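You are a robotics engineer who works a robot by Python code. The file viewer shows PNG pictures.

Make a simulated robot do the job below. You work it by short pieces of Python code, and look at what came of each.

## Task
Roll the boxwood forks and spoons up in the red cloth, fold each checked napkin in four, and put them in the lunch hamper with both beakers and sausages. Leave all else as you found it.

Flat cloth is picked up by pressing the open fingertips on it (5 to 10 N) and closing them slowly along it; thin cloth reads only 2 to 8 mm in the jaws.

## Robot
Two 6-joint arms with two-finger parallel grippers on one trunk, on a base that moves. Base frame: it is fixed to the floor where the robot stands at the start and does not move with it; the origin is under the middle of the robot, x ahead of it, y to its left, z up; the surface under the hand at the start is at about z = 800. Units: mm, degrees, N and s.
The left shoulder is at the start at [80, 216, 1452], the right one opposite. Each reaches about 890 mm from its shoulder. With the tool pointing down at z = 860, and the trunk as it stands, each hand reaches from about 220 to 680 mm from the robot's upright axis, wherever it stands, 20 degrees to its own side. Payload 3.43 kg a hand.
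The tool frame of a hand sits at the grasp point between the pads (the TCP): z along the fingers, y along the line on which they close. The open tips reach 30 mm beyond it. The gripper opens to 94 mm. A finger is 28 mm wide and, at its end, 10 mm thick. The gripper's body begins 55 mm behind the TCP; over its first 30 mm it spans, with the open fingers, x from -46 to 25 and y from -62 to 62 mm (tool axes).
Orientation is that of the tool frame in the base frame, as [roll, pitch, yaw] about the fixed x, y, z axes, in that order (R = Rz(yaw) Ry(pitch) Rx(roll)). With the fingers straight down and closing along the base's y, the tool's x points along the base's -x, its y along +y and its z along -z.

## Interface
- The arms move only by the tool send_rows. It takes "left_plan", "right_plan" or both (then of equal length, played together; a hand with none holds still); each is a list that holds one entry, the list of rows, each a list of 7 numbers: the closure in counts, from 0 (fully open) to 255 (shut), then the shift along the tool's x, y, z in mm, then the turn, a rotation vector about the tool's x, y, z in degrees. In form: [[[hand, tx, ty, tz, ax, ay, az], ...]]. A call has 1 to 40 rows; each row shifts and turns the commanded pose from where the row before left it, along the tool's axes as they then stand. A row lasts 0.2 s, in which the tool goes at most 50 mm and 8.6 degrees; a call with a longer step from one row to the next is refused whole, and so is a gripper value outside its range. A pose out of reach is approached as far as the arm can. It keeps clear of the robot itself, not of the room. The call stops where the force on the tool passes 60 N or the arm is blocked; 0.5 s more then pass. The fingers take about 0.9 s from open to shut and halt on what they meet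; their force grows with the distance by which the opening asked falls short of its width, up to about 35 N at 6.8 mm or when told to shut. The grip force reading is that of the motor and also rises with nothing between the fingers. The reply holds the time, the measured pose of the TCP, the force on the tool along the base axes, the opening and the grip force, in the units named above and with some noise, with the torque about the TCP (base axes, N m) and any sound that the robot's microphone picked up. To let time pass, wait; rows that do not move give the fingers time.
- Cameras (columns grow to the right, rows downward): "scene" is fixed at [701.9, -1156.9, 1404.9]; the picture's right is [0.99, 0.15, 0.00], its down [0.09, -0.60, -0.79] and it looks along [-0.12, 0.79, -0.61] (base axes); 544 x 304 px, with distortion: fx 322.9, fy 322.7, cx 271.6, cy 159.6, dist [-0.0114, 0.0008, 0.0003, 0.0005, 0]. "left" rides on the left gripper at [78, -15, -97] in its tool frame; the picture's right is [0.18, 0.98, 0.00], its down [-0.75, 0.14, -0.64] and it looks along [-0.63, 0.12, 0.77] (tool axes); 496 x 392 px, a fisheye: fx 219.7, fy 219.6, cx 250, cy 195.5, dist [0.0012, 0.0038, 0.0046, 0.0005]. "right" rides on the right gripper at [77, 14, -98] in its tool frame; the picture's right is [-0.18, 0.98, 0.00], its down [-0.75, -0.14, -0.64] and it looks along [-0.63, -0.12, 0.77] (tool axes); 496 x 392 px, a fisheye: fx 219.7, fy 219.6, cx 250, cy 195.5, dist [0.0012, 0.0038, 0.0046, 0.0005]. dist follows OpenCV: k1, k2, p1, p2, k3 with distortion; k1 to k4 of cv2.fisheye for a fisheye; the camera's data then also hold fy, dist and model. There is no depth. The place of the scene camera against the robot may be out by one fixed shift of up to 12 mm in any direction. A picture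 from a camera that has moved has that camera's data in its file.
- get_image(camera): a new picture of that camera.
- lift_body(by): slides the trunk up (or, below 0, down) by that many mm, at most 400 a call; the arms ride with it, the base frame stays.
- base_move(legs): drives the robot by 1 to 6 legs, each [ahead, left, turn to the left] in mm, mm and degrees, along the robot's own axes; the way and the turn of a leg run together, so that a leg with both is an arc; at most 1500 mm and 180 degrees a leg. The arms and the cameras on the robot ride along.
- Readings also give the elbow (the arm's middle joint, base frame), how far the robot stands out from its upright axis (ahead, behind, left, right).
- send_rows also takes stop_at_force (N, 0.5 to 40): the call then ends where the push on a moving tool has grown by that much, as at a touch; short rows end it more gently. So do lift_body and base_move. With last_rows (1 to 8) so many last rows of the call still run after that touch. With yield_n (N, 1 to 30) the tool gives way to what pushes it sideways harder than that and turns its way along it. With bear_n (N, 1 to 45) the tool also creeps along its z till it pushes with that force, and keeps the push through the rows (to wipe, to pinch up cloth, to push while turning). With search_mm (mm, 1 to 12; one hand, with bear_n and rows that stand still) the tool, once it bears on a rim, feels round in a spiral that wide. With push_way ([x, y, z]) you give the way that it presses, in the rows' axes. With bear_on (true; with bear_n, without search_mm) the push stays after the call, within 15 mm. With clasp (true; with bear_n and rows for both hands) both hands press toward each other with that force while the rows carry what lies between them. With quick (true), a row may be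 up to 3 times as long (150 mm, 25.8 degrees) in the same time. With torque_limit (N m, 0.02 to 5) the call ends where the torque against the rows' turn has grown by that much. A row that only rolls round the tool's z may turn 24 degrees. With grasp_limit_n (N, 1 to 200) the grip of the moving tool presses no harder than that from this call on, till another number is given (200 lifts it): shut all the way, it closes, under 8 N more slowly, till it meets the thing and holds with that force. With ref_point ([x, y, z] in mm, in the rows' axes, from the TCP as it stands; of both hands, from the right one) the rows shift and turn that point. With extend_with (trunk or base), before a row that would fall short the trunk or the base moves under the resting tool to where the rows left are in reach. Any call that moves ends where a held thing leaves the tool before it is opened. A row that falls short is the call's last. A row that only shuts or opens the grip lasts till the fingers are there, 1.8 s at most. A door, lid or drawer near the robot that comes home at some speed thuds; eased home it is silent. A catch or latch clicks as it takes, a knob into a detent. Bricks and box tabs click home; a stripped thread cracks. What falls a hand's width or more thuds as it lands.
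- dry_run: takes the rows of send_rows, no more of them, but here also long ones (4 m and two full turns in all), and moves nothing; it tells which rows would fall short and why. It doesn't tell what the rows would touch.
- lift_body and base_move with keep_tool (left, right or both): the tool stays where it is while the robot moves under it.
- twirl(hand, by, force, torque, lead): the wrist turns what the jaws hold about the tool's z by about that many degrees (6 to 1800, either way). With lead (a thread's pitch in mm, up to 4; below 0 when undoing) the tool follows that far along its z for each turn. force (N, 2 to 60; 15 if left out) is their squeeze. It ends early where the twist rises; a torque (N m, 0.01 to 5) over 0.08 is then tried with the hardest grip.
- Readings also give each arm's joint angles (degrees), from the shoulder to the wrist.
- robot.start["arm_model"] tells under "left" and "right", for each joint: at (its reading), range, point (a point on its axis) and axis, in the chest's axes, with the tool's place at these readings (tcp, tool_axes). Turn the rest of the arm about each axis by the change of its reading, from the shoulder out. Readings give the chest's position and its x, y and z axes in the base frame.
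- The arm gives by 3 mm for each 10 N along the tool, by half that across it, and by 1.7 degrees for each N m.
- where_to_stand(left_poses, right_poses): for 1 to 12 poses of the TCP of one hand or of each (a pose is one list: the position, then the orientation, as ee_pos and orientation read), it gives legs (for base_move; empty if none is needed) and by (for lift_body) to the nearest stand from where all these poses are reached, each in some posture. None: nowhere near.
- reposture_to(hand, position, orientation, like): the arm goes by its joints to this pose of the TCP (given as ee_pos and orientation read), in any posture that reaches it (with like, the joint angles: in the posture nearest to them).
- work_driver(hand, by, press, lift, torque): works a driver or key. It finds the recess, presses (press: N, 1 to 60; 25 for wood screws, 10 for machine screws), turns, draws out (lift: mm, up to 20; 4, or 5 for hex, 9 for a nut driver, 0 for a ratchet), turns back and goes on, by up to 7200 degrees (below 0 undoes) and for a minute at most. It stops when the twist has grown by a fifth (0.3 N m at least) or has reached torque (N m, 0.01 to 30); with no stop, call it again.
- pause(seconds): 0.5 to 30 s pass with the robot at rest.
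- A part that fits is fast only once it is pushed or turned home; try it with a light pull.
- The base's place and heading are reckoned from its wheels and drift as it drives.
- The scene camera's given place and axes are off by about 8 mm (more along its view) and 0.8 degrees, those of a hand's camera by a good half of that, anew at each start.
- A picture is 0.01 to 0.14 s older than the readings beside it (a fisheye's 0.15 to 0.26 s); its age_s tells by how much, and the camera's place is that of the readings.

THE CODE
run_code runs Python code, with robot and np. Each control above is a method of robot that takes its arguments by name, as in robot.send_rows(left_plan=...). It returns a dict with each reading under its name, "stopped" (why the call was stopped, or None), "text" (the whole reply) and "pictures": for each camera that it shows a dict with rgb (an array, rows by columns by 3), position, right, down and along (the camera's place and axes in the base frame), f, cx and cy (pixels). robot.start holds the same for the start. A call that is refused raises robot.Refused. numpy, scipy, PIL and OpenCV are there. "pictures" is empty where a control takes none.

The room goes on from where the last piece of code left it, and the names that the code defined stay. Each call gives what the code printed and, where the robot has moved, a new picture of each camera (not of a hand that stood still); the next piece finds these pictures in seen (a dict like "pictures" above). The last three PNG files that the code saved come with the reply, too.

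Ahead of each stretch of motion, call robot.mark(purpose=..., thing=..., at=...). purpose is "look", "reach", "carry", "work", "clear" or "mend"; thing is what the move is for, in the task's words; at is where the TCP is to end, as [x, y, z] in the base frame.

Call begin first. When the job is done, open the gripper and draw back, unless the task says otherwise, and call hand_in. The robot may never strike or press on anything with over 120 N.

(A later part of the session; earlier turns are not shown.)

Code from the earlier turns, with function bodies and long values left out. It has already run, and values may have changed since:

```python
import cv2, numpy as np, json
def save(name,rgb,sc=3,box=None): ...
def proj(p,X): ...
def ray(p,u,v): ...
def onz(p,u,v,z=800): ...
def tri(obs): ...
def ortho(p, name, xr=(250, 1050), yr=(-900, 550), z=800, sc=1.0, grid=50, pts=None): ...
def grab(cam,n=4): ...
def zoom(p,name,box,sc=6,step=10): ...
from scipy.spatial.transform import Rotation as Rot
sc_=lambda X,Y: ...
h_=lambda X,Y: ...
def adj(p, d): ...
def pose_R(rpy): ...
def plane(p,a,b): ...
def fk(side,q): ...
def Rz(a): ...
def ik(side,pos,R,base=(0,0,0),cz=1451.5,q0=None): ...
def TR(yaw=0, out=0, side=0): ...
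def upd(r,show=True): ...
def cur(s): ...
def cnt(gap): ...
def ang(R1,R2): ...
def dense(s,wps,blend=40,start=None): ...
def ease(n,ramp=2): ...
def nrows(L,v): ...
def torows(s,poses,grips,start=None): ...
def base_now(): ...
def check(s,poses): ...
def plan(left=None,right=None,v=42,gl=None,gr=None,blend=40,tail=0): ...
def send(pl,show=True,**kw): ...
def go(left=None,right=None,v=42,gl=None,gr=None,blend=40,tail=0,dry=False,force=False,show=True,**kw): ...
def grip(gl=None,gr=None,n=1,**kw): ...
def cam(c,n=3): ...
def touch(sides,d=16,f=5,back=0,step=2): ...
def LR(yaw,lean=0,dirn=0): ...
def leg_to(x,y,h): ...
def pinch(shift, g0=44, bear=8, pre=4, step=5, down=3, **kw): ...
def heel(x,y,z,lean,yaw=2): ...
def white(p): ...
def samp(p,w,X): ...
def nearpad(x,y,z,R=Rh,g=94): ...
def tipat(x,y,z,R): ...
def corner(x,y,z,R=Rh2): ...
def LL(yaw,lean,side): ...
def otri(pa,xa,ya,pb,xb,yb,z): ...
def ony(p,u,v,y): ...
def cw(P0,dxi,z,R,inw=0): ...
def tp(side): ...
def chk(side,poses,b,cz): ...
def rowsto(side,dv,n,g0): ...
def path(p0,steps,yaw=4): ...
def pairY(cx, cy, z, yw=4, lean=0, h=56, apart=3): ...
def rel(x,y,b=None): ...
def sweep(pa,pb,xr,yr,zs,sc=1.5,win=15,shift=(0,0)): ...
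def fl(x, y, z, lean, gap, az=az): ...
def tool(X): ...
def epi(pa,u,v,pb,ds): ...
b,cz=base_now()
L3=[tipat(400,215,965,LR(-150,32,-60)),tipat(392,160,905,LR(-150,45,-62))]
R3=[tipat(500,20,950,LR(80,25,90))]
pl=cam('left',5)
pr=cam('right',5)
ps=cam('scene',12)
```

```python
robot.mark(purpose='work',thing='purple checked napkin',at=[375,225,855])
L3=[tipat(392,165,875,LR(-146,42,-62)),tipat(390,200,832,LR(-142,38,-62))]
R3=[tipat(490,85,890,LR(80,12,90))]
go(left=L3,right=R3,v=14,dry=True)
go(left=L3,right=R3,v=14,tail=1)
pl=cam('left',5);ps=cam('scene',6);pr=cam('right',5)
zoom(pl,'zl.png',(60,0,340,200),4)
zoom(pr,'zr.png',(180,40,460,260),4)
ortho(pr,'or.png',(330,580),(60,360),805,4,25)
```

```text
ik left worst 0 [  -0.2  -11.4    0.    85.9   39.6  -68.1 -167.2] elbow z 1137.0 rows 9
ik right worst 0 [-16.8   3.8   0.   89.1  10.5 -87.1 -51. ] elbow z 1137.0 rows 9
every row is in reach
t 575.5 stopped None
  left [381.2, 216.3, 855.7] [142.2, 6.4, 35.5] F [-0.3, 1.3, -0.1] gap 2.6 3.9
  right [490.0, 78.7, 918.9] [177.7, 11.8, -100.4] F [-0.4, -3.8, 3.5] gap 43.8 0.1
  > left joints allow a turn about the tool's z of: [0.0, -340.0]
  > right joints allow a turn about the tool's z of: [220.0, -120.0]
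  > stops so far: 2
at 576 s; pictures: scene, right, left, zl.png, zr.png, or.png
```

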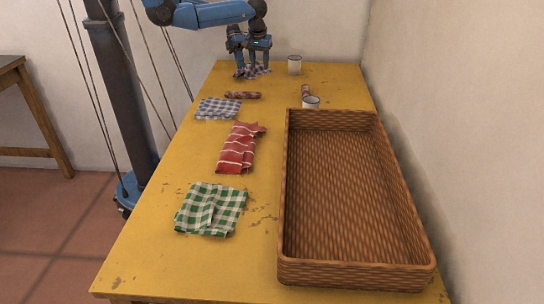

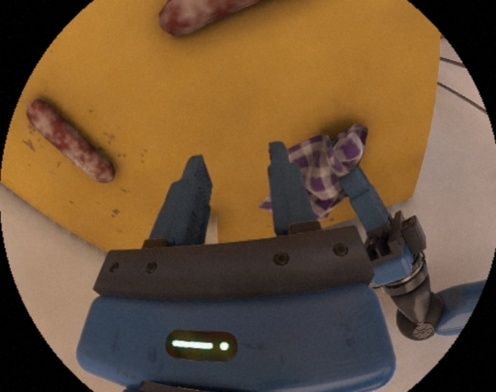

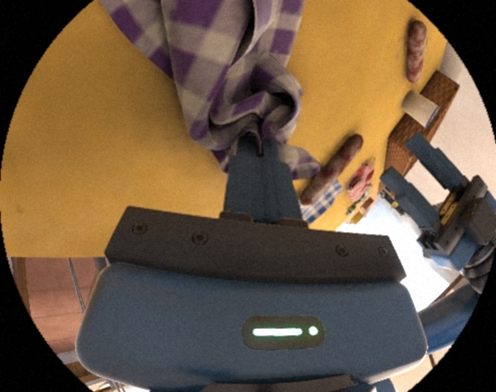

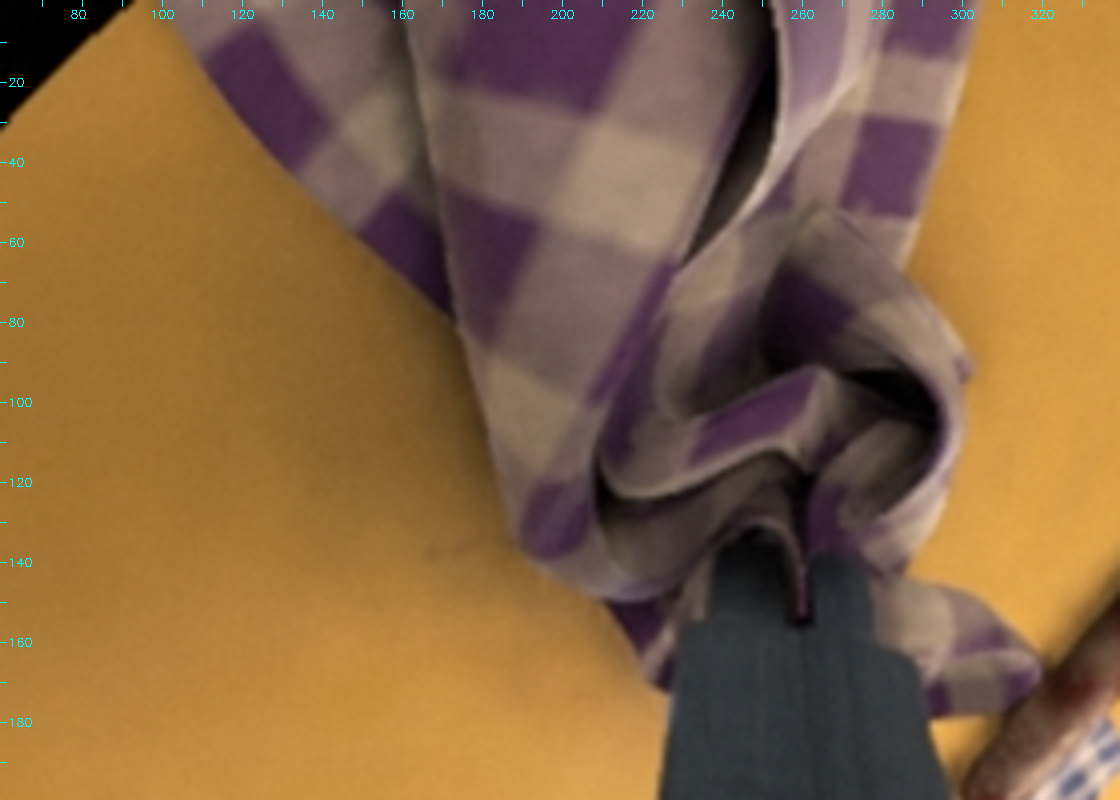

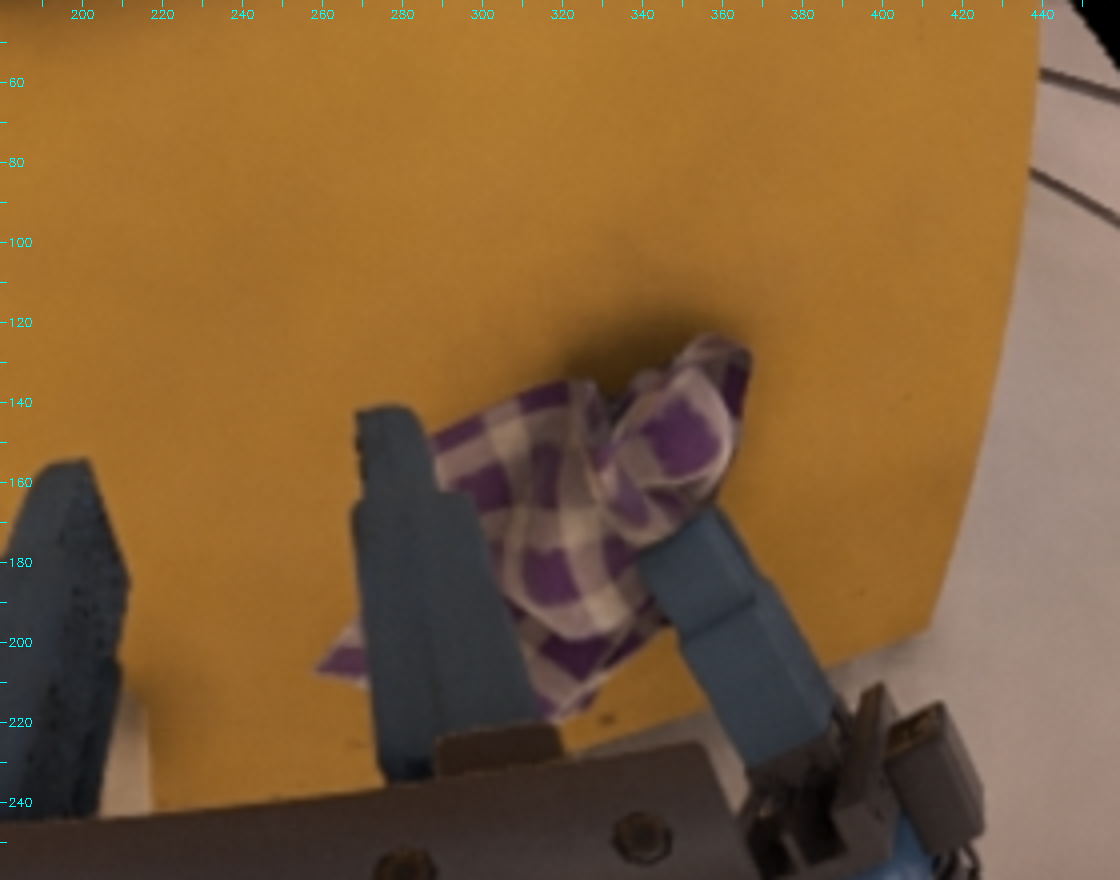

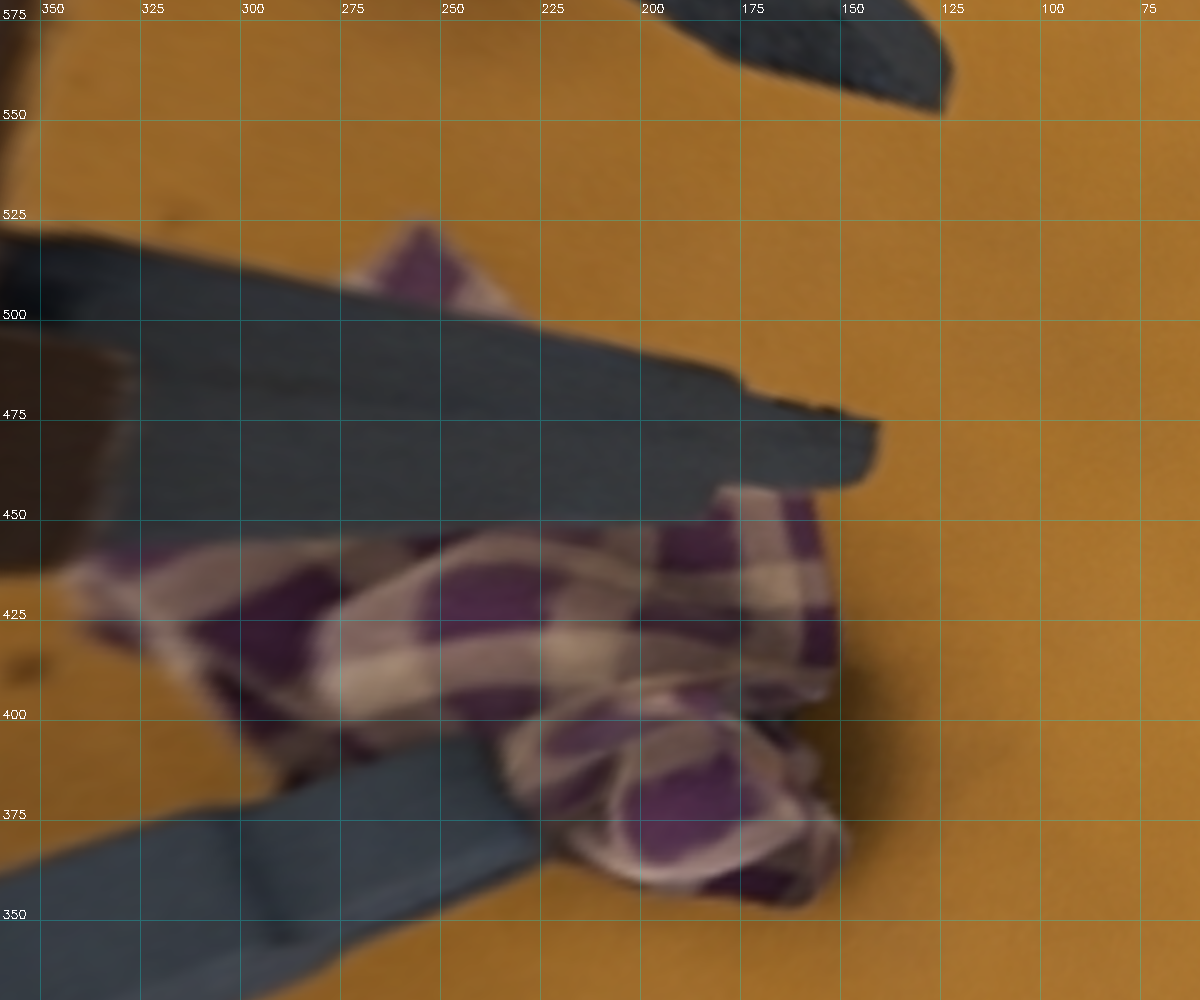

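```python
robot.mark(purpose='reach',thing='purple checked napkin',at=[475,150,885])
R3=[tipat(492,120,880,LR(130,12,135)),tipat(478,150,858,LR(180,14,180))]
print(chk('right',R3+[tipat(450,168,802,LR(180,14,180))],*base_now()))
go(right=R3,v=30,gr=cnt(40),dry=True)
go(right=R3,v=30,gr=cnt(40),tail=1)
p_r0=pr
ps=cam('scene',6);pr=cam('right',5)
zoom(pr,'zr.png',(110,20,400,240),4)
ortho(pr,'or.png',(330,580),(90,390),805,4,25)
```

```text
[(74, -91, 0.0), (56, -90, 0.0), (39, -76, 0.0)]
ik right worst 0 [ -26.1   22.9    0.    56.5    8.6  -90.5 -142.4] elbow z 1141.0 rows 20
every row is in reach
t 579.9 stopped None
  left [381.3, 216.1, 855.8] [142.2, 6.3, 35.5] F [-0.3, 1.3, -0.1] gap 2.6 4.1
  right [485.1, 150.8, 886.9] [179.8, 14.1, 0.0] F [1.9, -3.7, -1.1] gap 40.0 0.0
  > right joints allow a turn about the tool's z of: [310.0, -30.0]
  > stops so far: 2
at 580 s; pictures: scene, right, zr.png, or.png
```

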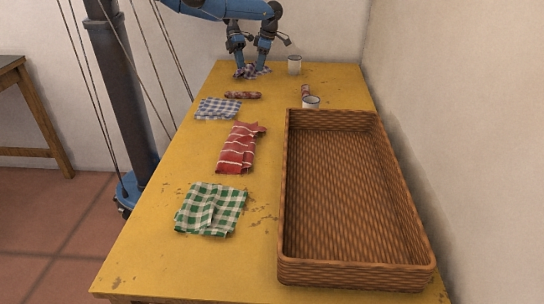

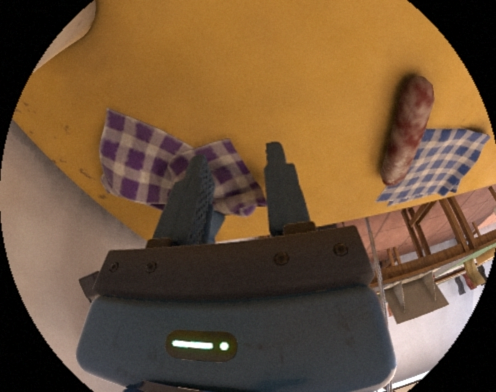

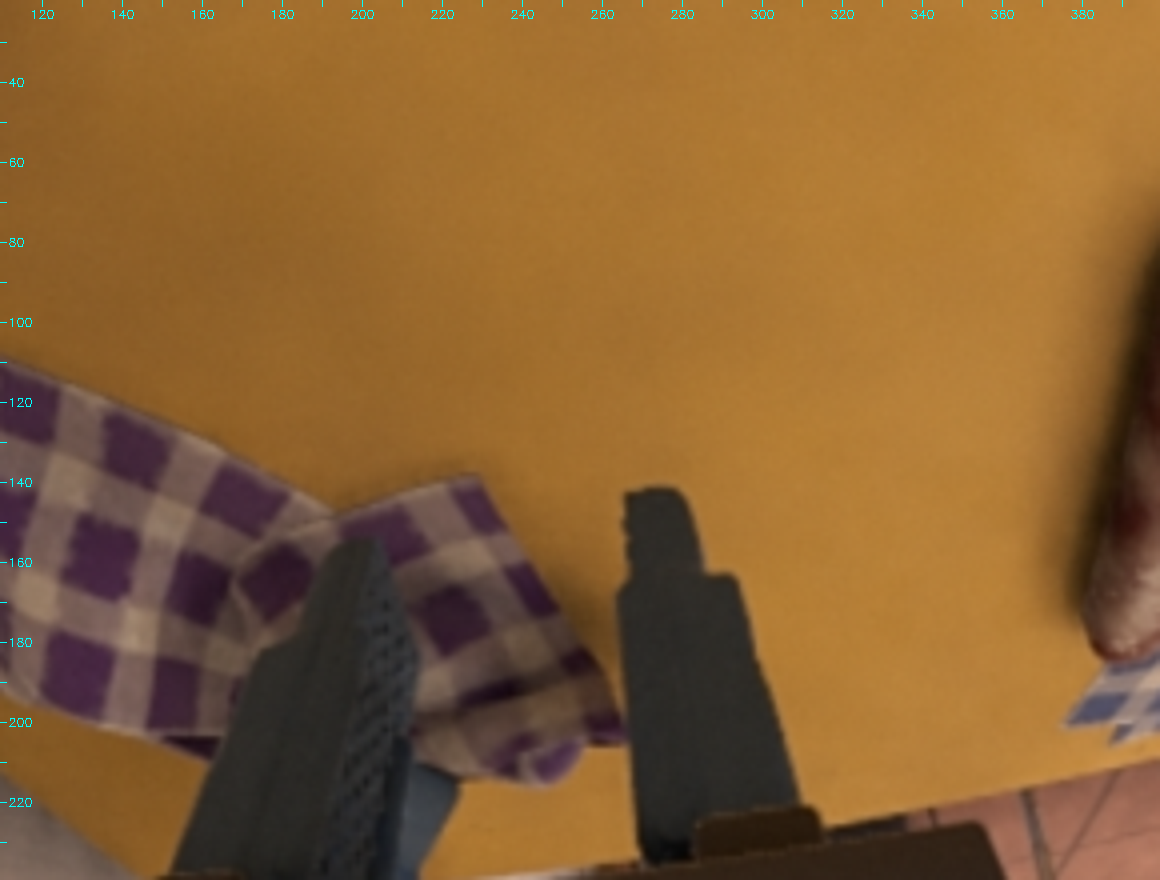

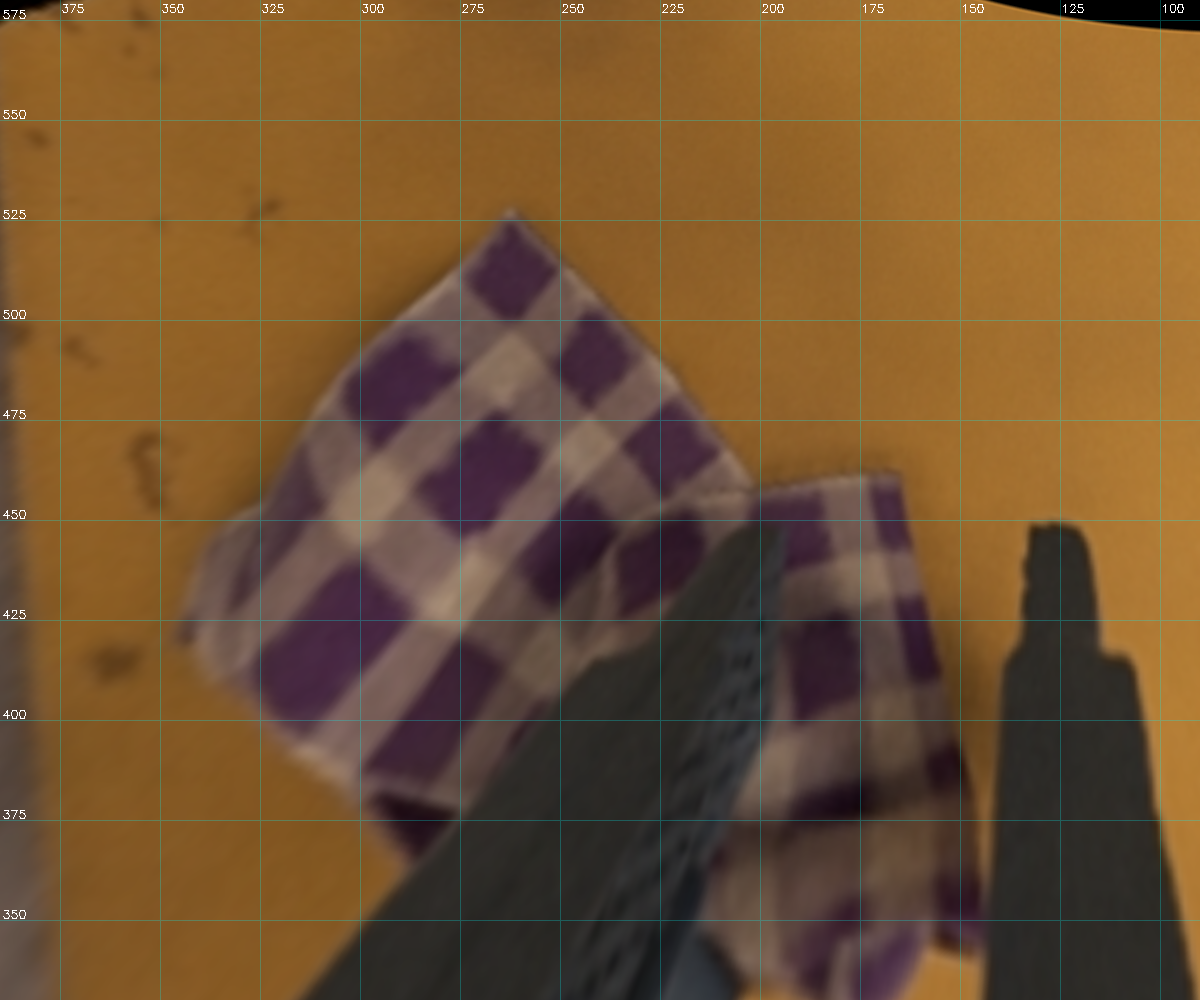

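```python
def tiltR(R,axis_az,deg):
    a=np.radians(axis_az); return Rot.from_rotvec(np.array([np.sin(a),-np.cos(a),0.])*np.radians(deg)).as_matrix()@R
Rb=tiltR(LR(190,12,190),100,2.5)   # outer (right) finger a little lower
print(np.round(Rb,2))
p,R=tipat(442,172,806,Rb); print([np.round(p+R@X) for X in ([14,17,30],[-14,17,30],[14,-17,30],[-14,-17,30])])
R3=[tipat(450,168,830,Rb),tipat(442,172,808,Rb)]
go(right=R3,v=16,gr=cnt(34),dry=True)
go(right=R3+[tipat(442,177,801,Rb)],v=16,gr=cnt(34),dry=True)
```

```text
[[ 0.96  0.17 -0.21]
 [ 0.18 -0.98  0.01]
 [-0.21 -0.04 -0.98]]
[array([458., 158., 802.]), array([431., 153., 808.]), array([453., 191., 804.]), array([426., 186., 810.])]
ik right worst 0 [ -31.5   23.     0.    47.     8.8  -78.9 -149. ] elbow z 1177.0 rows 8
every row is in reach
ik right worst 0 [ -31.9   24.9    0.    42.5    9.   -76.2 -149. ] elbow z 1177.0 rows 8
every row is in reach
at 580 s; pictures: scene
```

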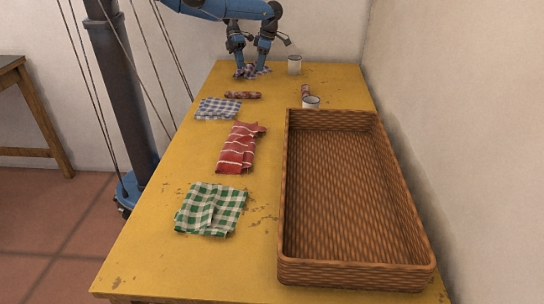

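```python
robot.mark(purpose='reach',thing='purple checked napkin',at=[448,172,837])
R3=[tipat(450,168,832,Rb),tipat(441,172,810,Rb)]
go(right=R3,v=16,gr=cnt(34),blend=10,tail=1)
pr=cam('right',5);pl=cam('left',4)
zoom(pr,'zr.png',(110,60,360,240),5)
zoom(pl,'zl.png',(160,0,440,200),4)
```

```text
t 581.7 stopped None
  left [381.4, 216.1, 855.7] [142.2, 6.4, 35.5] F [-0.3, 1.2, -0.2] gap 2.6 3.7
  right [447.2, 171.5, 839.3] [-177.7, 12.2, 10.5] F [1.2, -3.3, 2.3] gap 33.9 0.1
  > right joints allow a turn about the tool's z of: [320.0, -20.0]
  > stops so far: 2
at 582 s; pictures: scene, right, zr.png, zl.png
```

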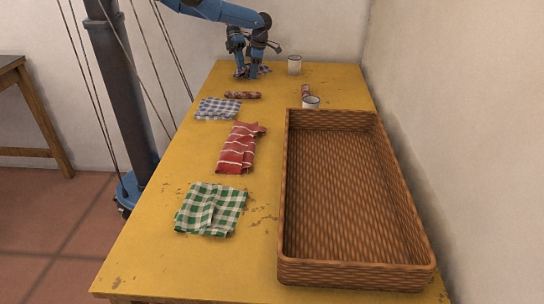

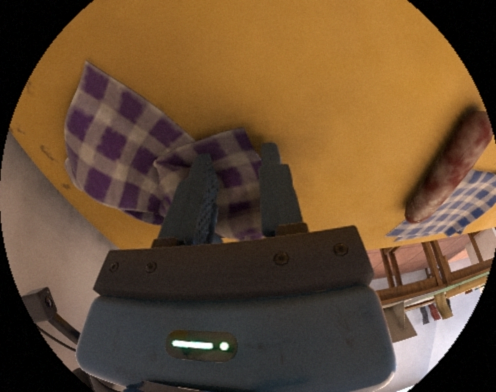

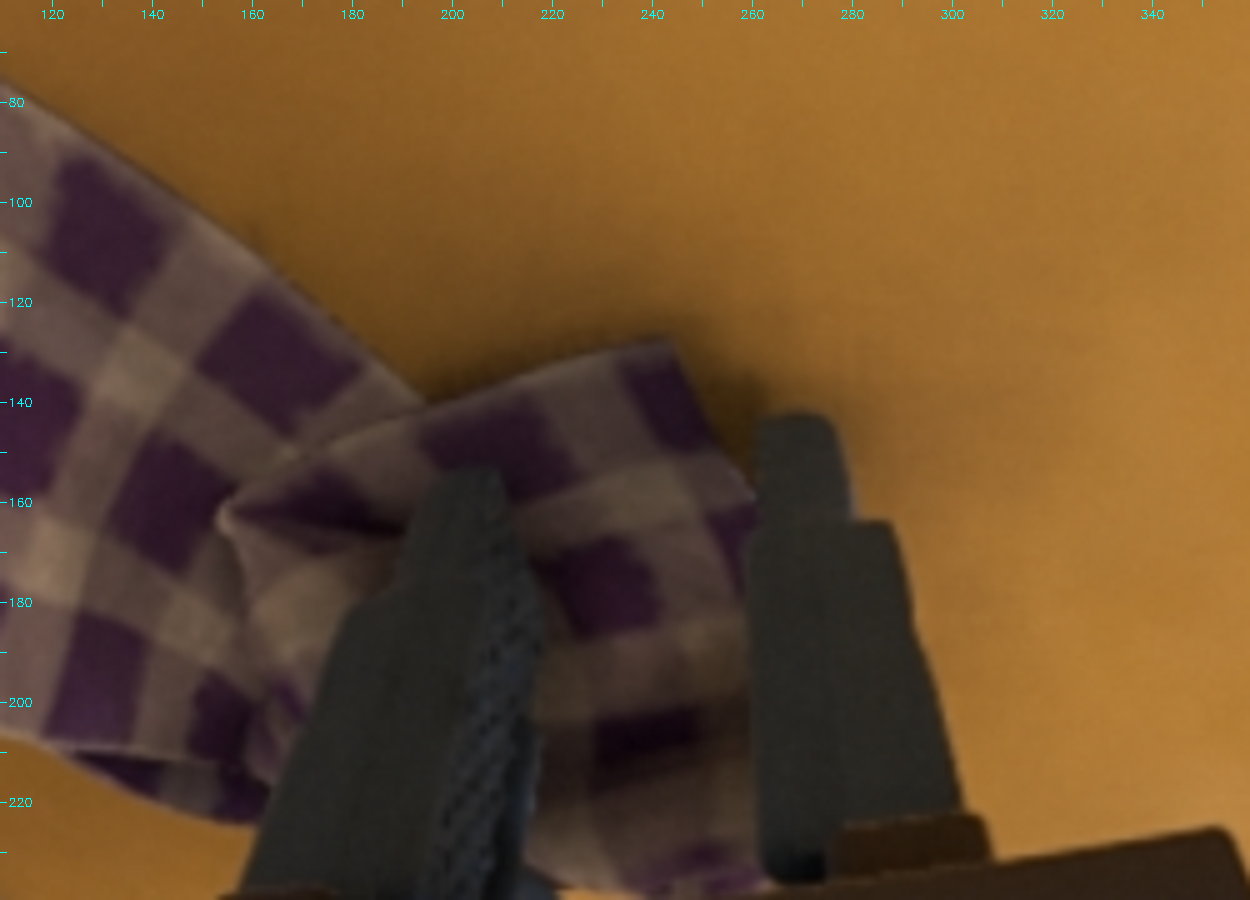

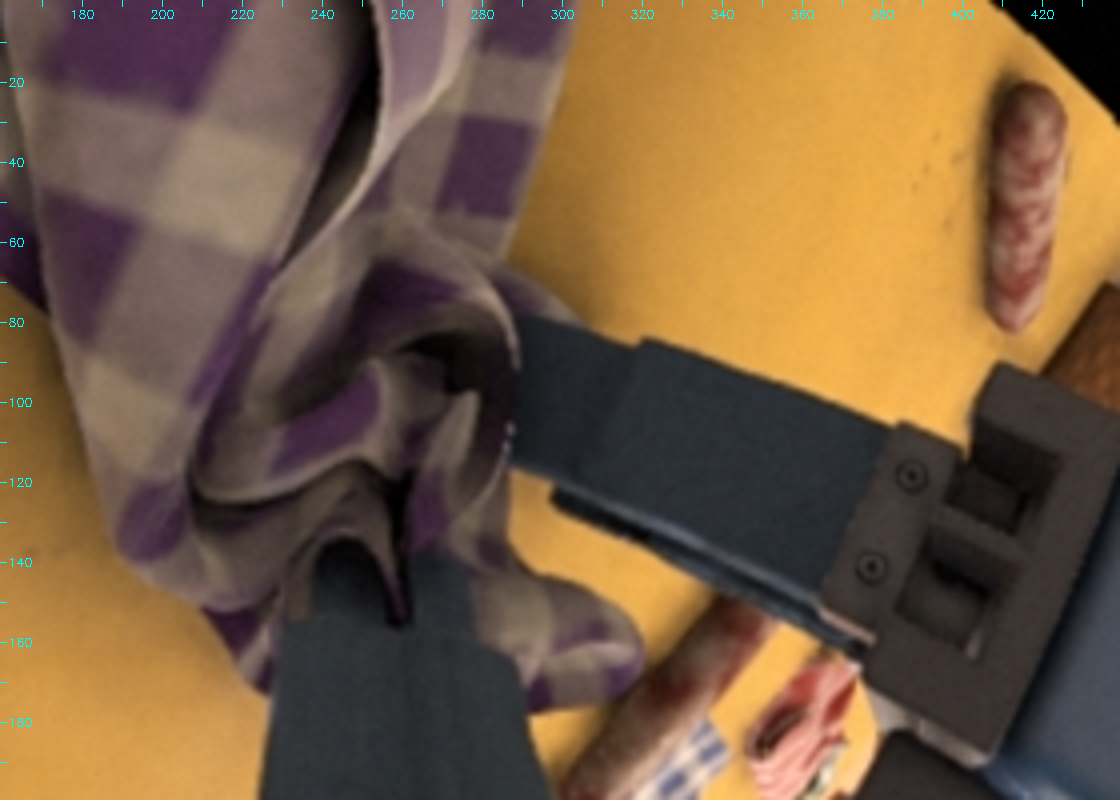

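```python
pinch({'right':(0,3)},g0=34,bear=7,step=4,down=5)
pr=cam('right',5);pl=cam('left',4)
zoom(pr,'zr.png',(110,60,360,240),5)
zoom(pl,'zl.png',(160,0,440,200),4)
print(tp('right'))
```

```text
t 586.4 stopped None
  left [381.1, 215.9, 855.9] [142.2, 6.3, 35.5] F [-0.4, 1.2, -0.2] gap 2.6 3.7
  right [447.4, 174.6, 833.0] [-177.3, 11.6, 10.4] F [-0.7, -3.6, 8.0] gap 1.6 35.0
  > right joints allow a turn about the tool's z of: [320.0, -20.0]
  > stops so far: 2
[441.21824295 174.90223327 803.64536604]
at 586 s; pictures: scene, right, zr.png, zl.png
```

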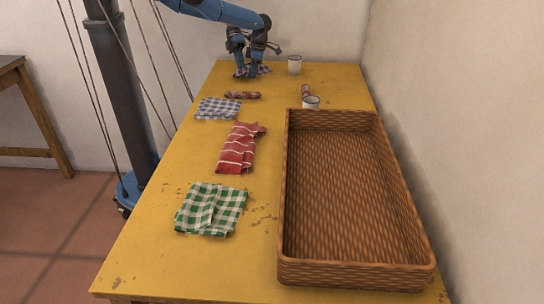

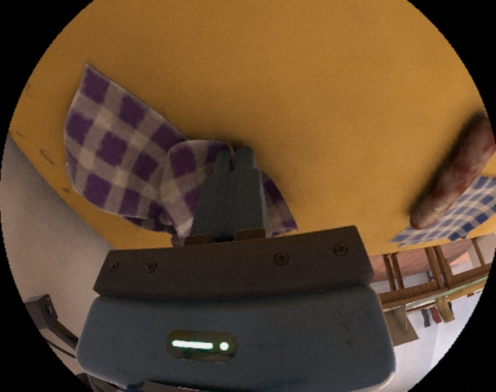

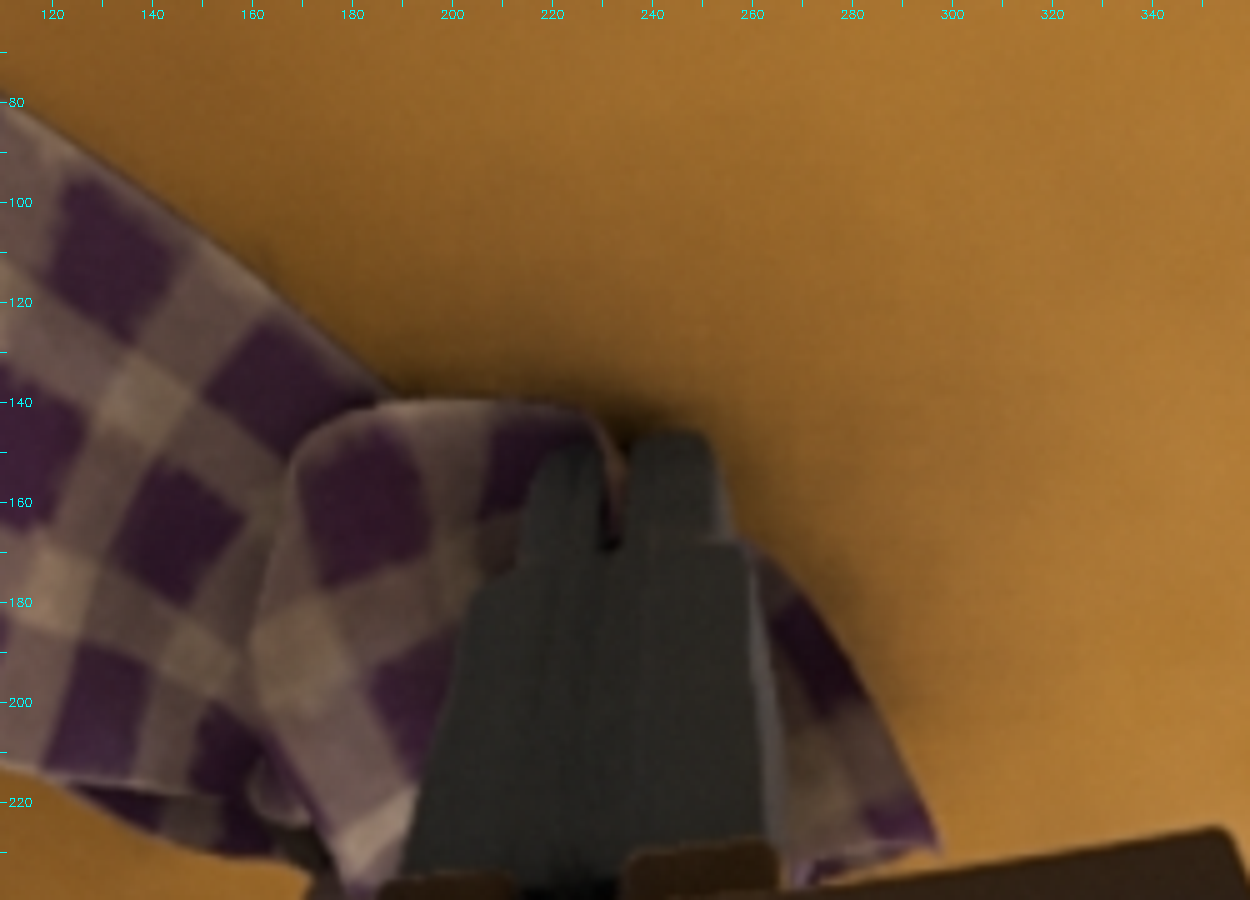

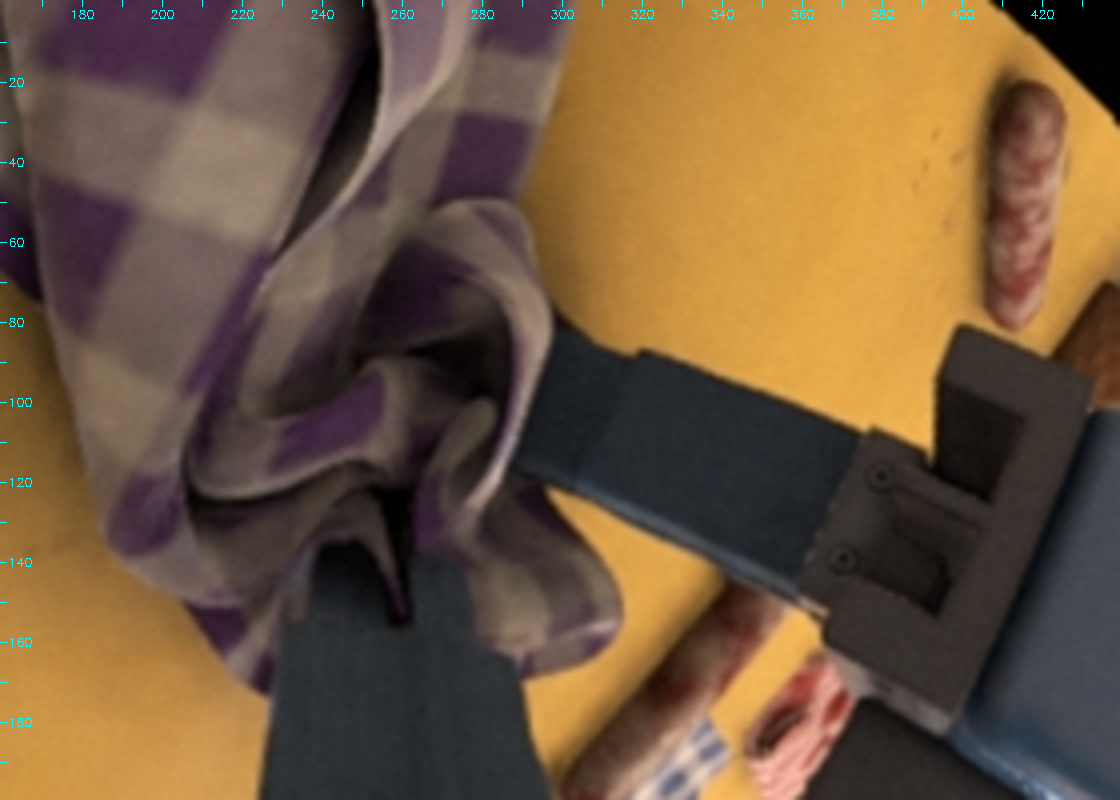

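```python
robot.mark(purpose='work',thing='purple checked napkin',at=[455,85,865])
R3=[tipat(448,150,822,LR(170,10,160)),tipat(455,95,835,LR(140,12,120))]
go(right=R3,v=12,blend=15,stop_at_force=16)
pr=cam('right',5);pl=cam('left',4)
zoom(pr,'zr.png',(110,60,360,240),5)
zoom(pl,'zl.png',(160,0,440,200),4)
print(tp('right'),np.linalg.norm(tp('right')-tp('left')))
```

```text
t 592.0 stopped stopped in row 25 (right hand): the force on the tool changed by as much as was asked; the commanded pose now lies on the row's line, as far along as the tool got
  left [386.2, 210.0, 855.7] [140.9, 6.6, 34.9] F [2.6, -6.4, 0.2] gap 2.2 35.0
  right [453.4, 98.2, 862.3] [-175.3, 12.8, -37.6] F [-3.9, 4.2, 0.1] gap 1.6 34.7
  > right joints allow a turn about the tool's z of: [280.0, -60.0]
  > stops so far: 2
[449.65162138 104.18923687 833.14389087] 104.32841790984092
at 592 s; pictures: scene, right, left, zr.png, zl.png
```

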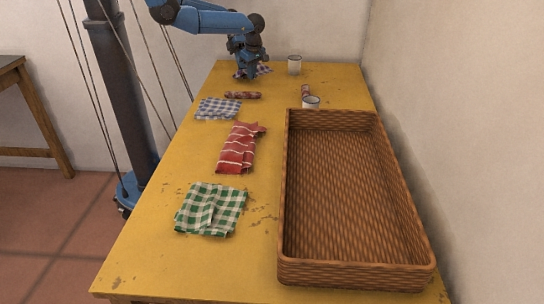

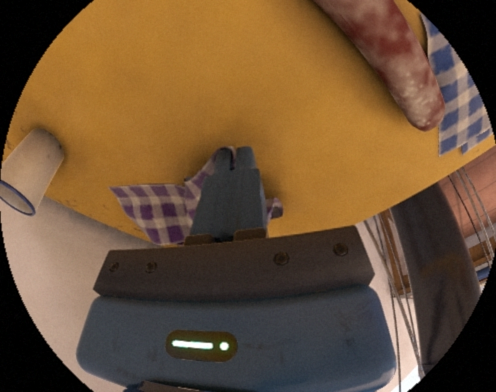

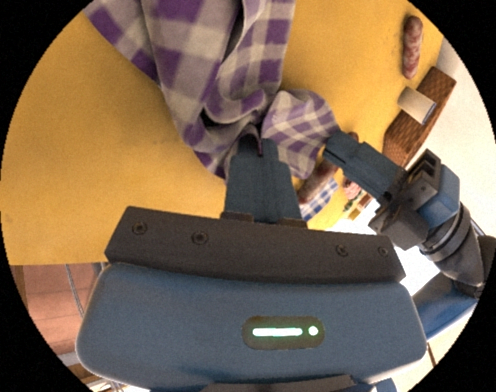

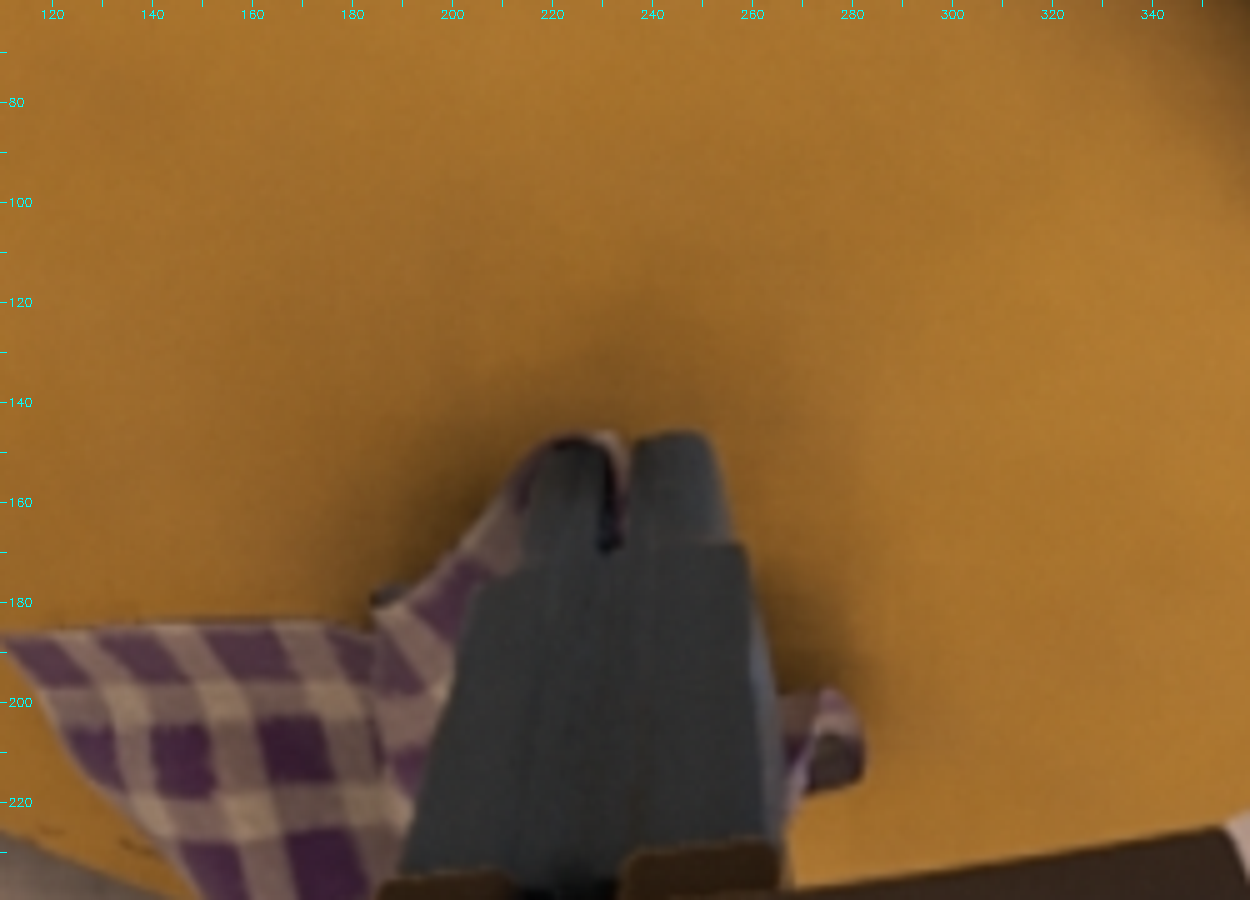

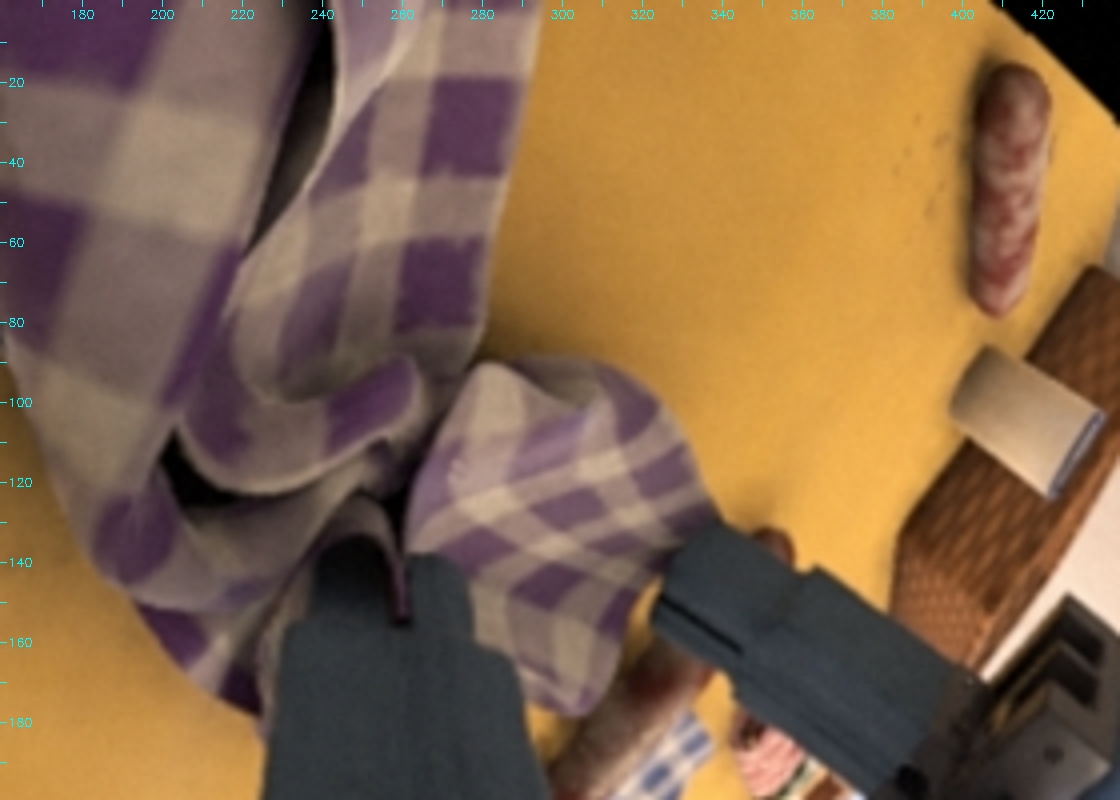

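```python
r=grip(gl=255,n=5,grasp_limit_n=2)
pl=cam('left',4)
zoom(pl,'zl.png',(160,0,440,200),4)
```

```text
t 593.8 stopped None
  left [384.6, 212.0, 855.6] [141.4, 6.5, 35.3] F [-1.2, 2.2, -0.2] gap 1.9 2.5
  right [454.6, 96.2, 862.3] [-175.6, 12.2, -37.8] F [0.9, -3.8, 0.7] gap 1.6 34.9
  > left joints allow a turn about the tool's z of: [0.0, -340.0]
  > stops so far: 2
at 594 s; pictures: scene, zl.png
```

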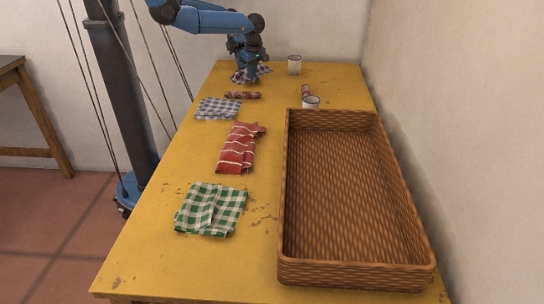

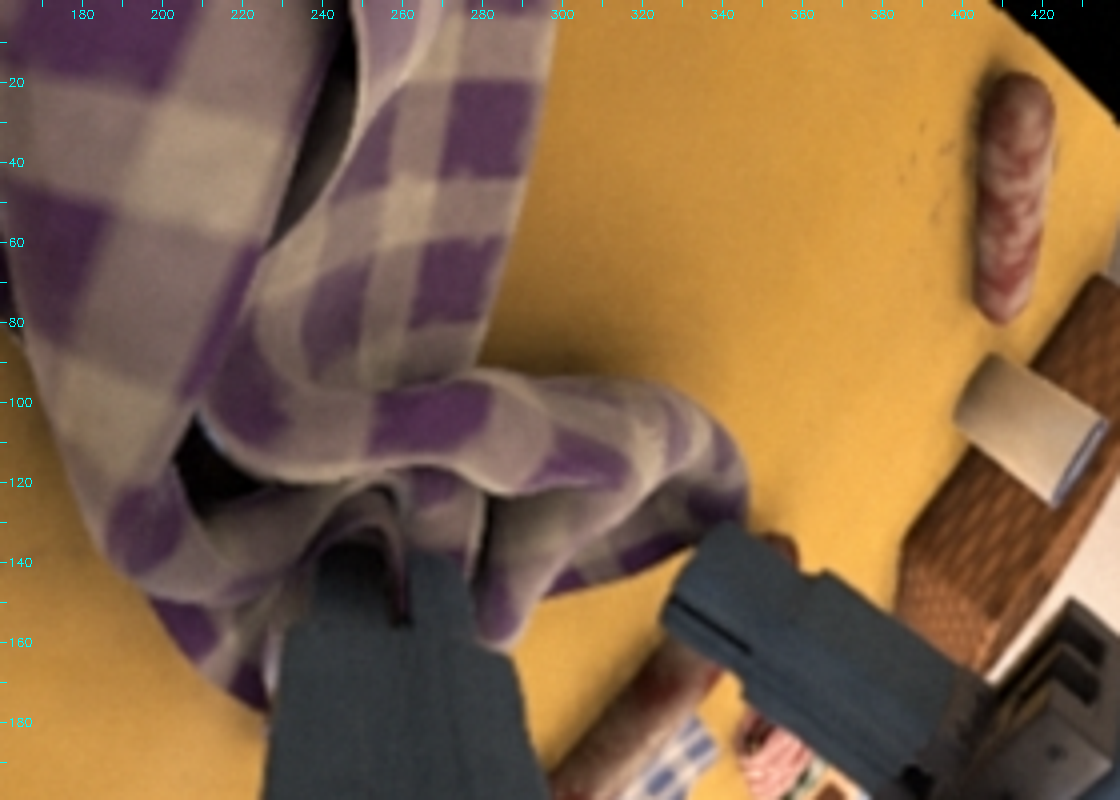

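```python
robot.mark(purpose='work',thing='purple checked napkin',at=[400,270,905])
L3=[tipat(400,250,880,LR(-115,20,-75))]
R3=[tipat(435,60,880,LR(105,8,100))]
go(left=L3,right=R3,v=18,tail=1)
pr=cam('right',5);pl=cam('left',4);ps=cam('scene',6)
zoom(pl,'zl.png',(100,0,400,220),4)
zoom(ps,'z1.png',(200,20,310,110),10)
print(np.linalg.norm(tp('right')-tp('left')))
```

```text
t 596.7 stopped None
  left [397.4, 260.1, 908.0] [167.0, 15.3, 63.1] F [0.4, -0.2, -0.5] gap 1.9 2.1
  right [435.7, 56.7, 909.7] [-179.2, 7.7, -74.4] F [1.9, -2.4, -0.8] gap 1.6 35.2
  > left joints allow a turn about the tool's z of: [40.0, -290.0]
  > right joints allow a turn about the tool's z of: [240.0, -100.0]
  > stops so far: 2
192.70677386716307
at 597 s; pictures: scene, right, left, zl.png, z1.png
```

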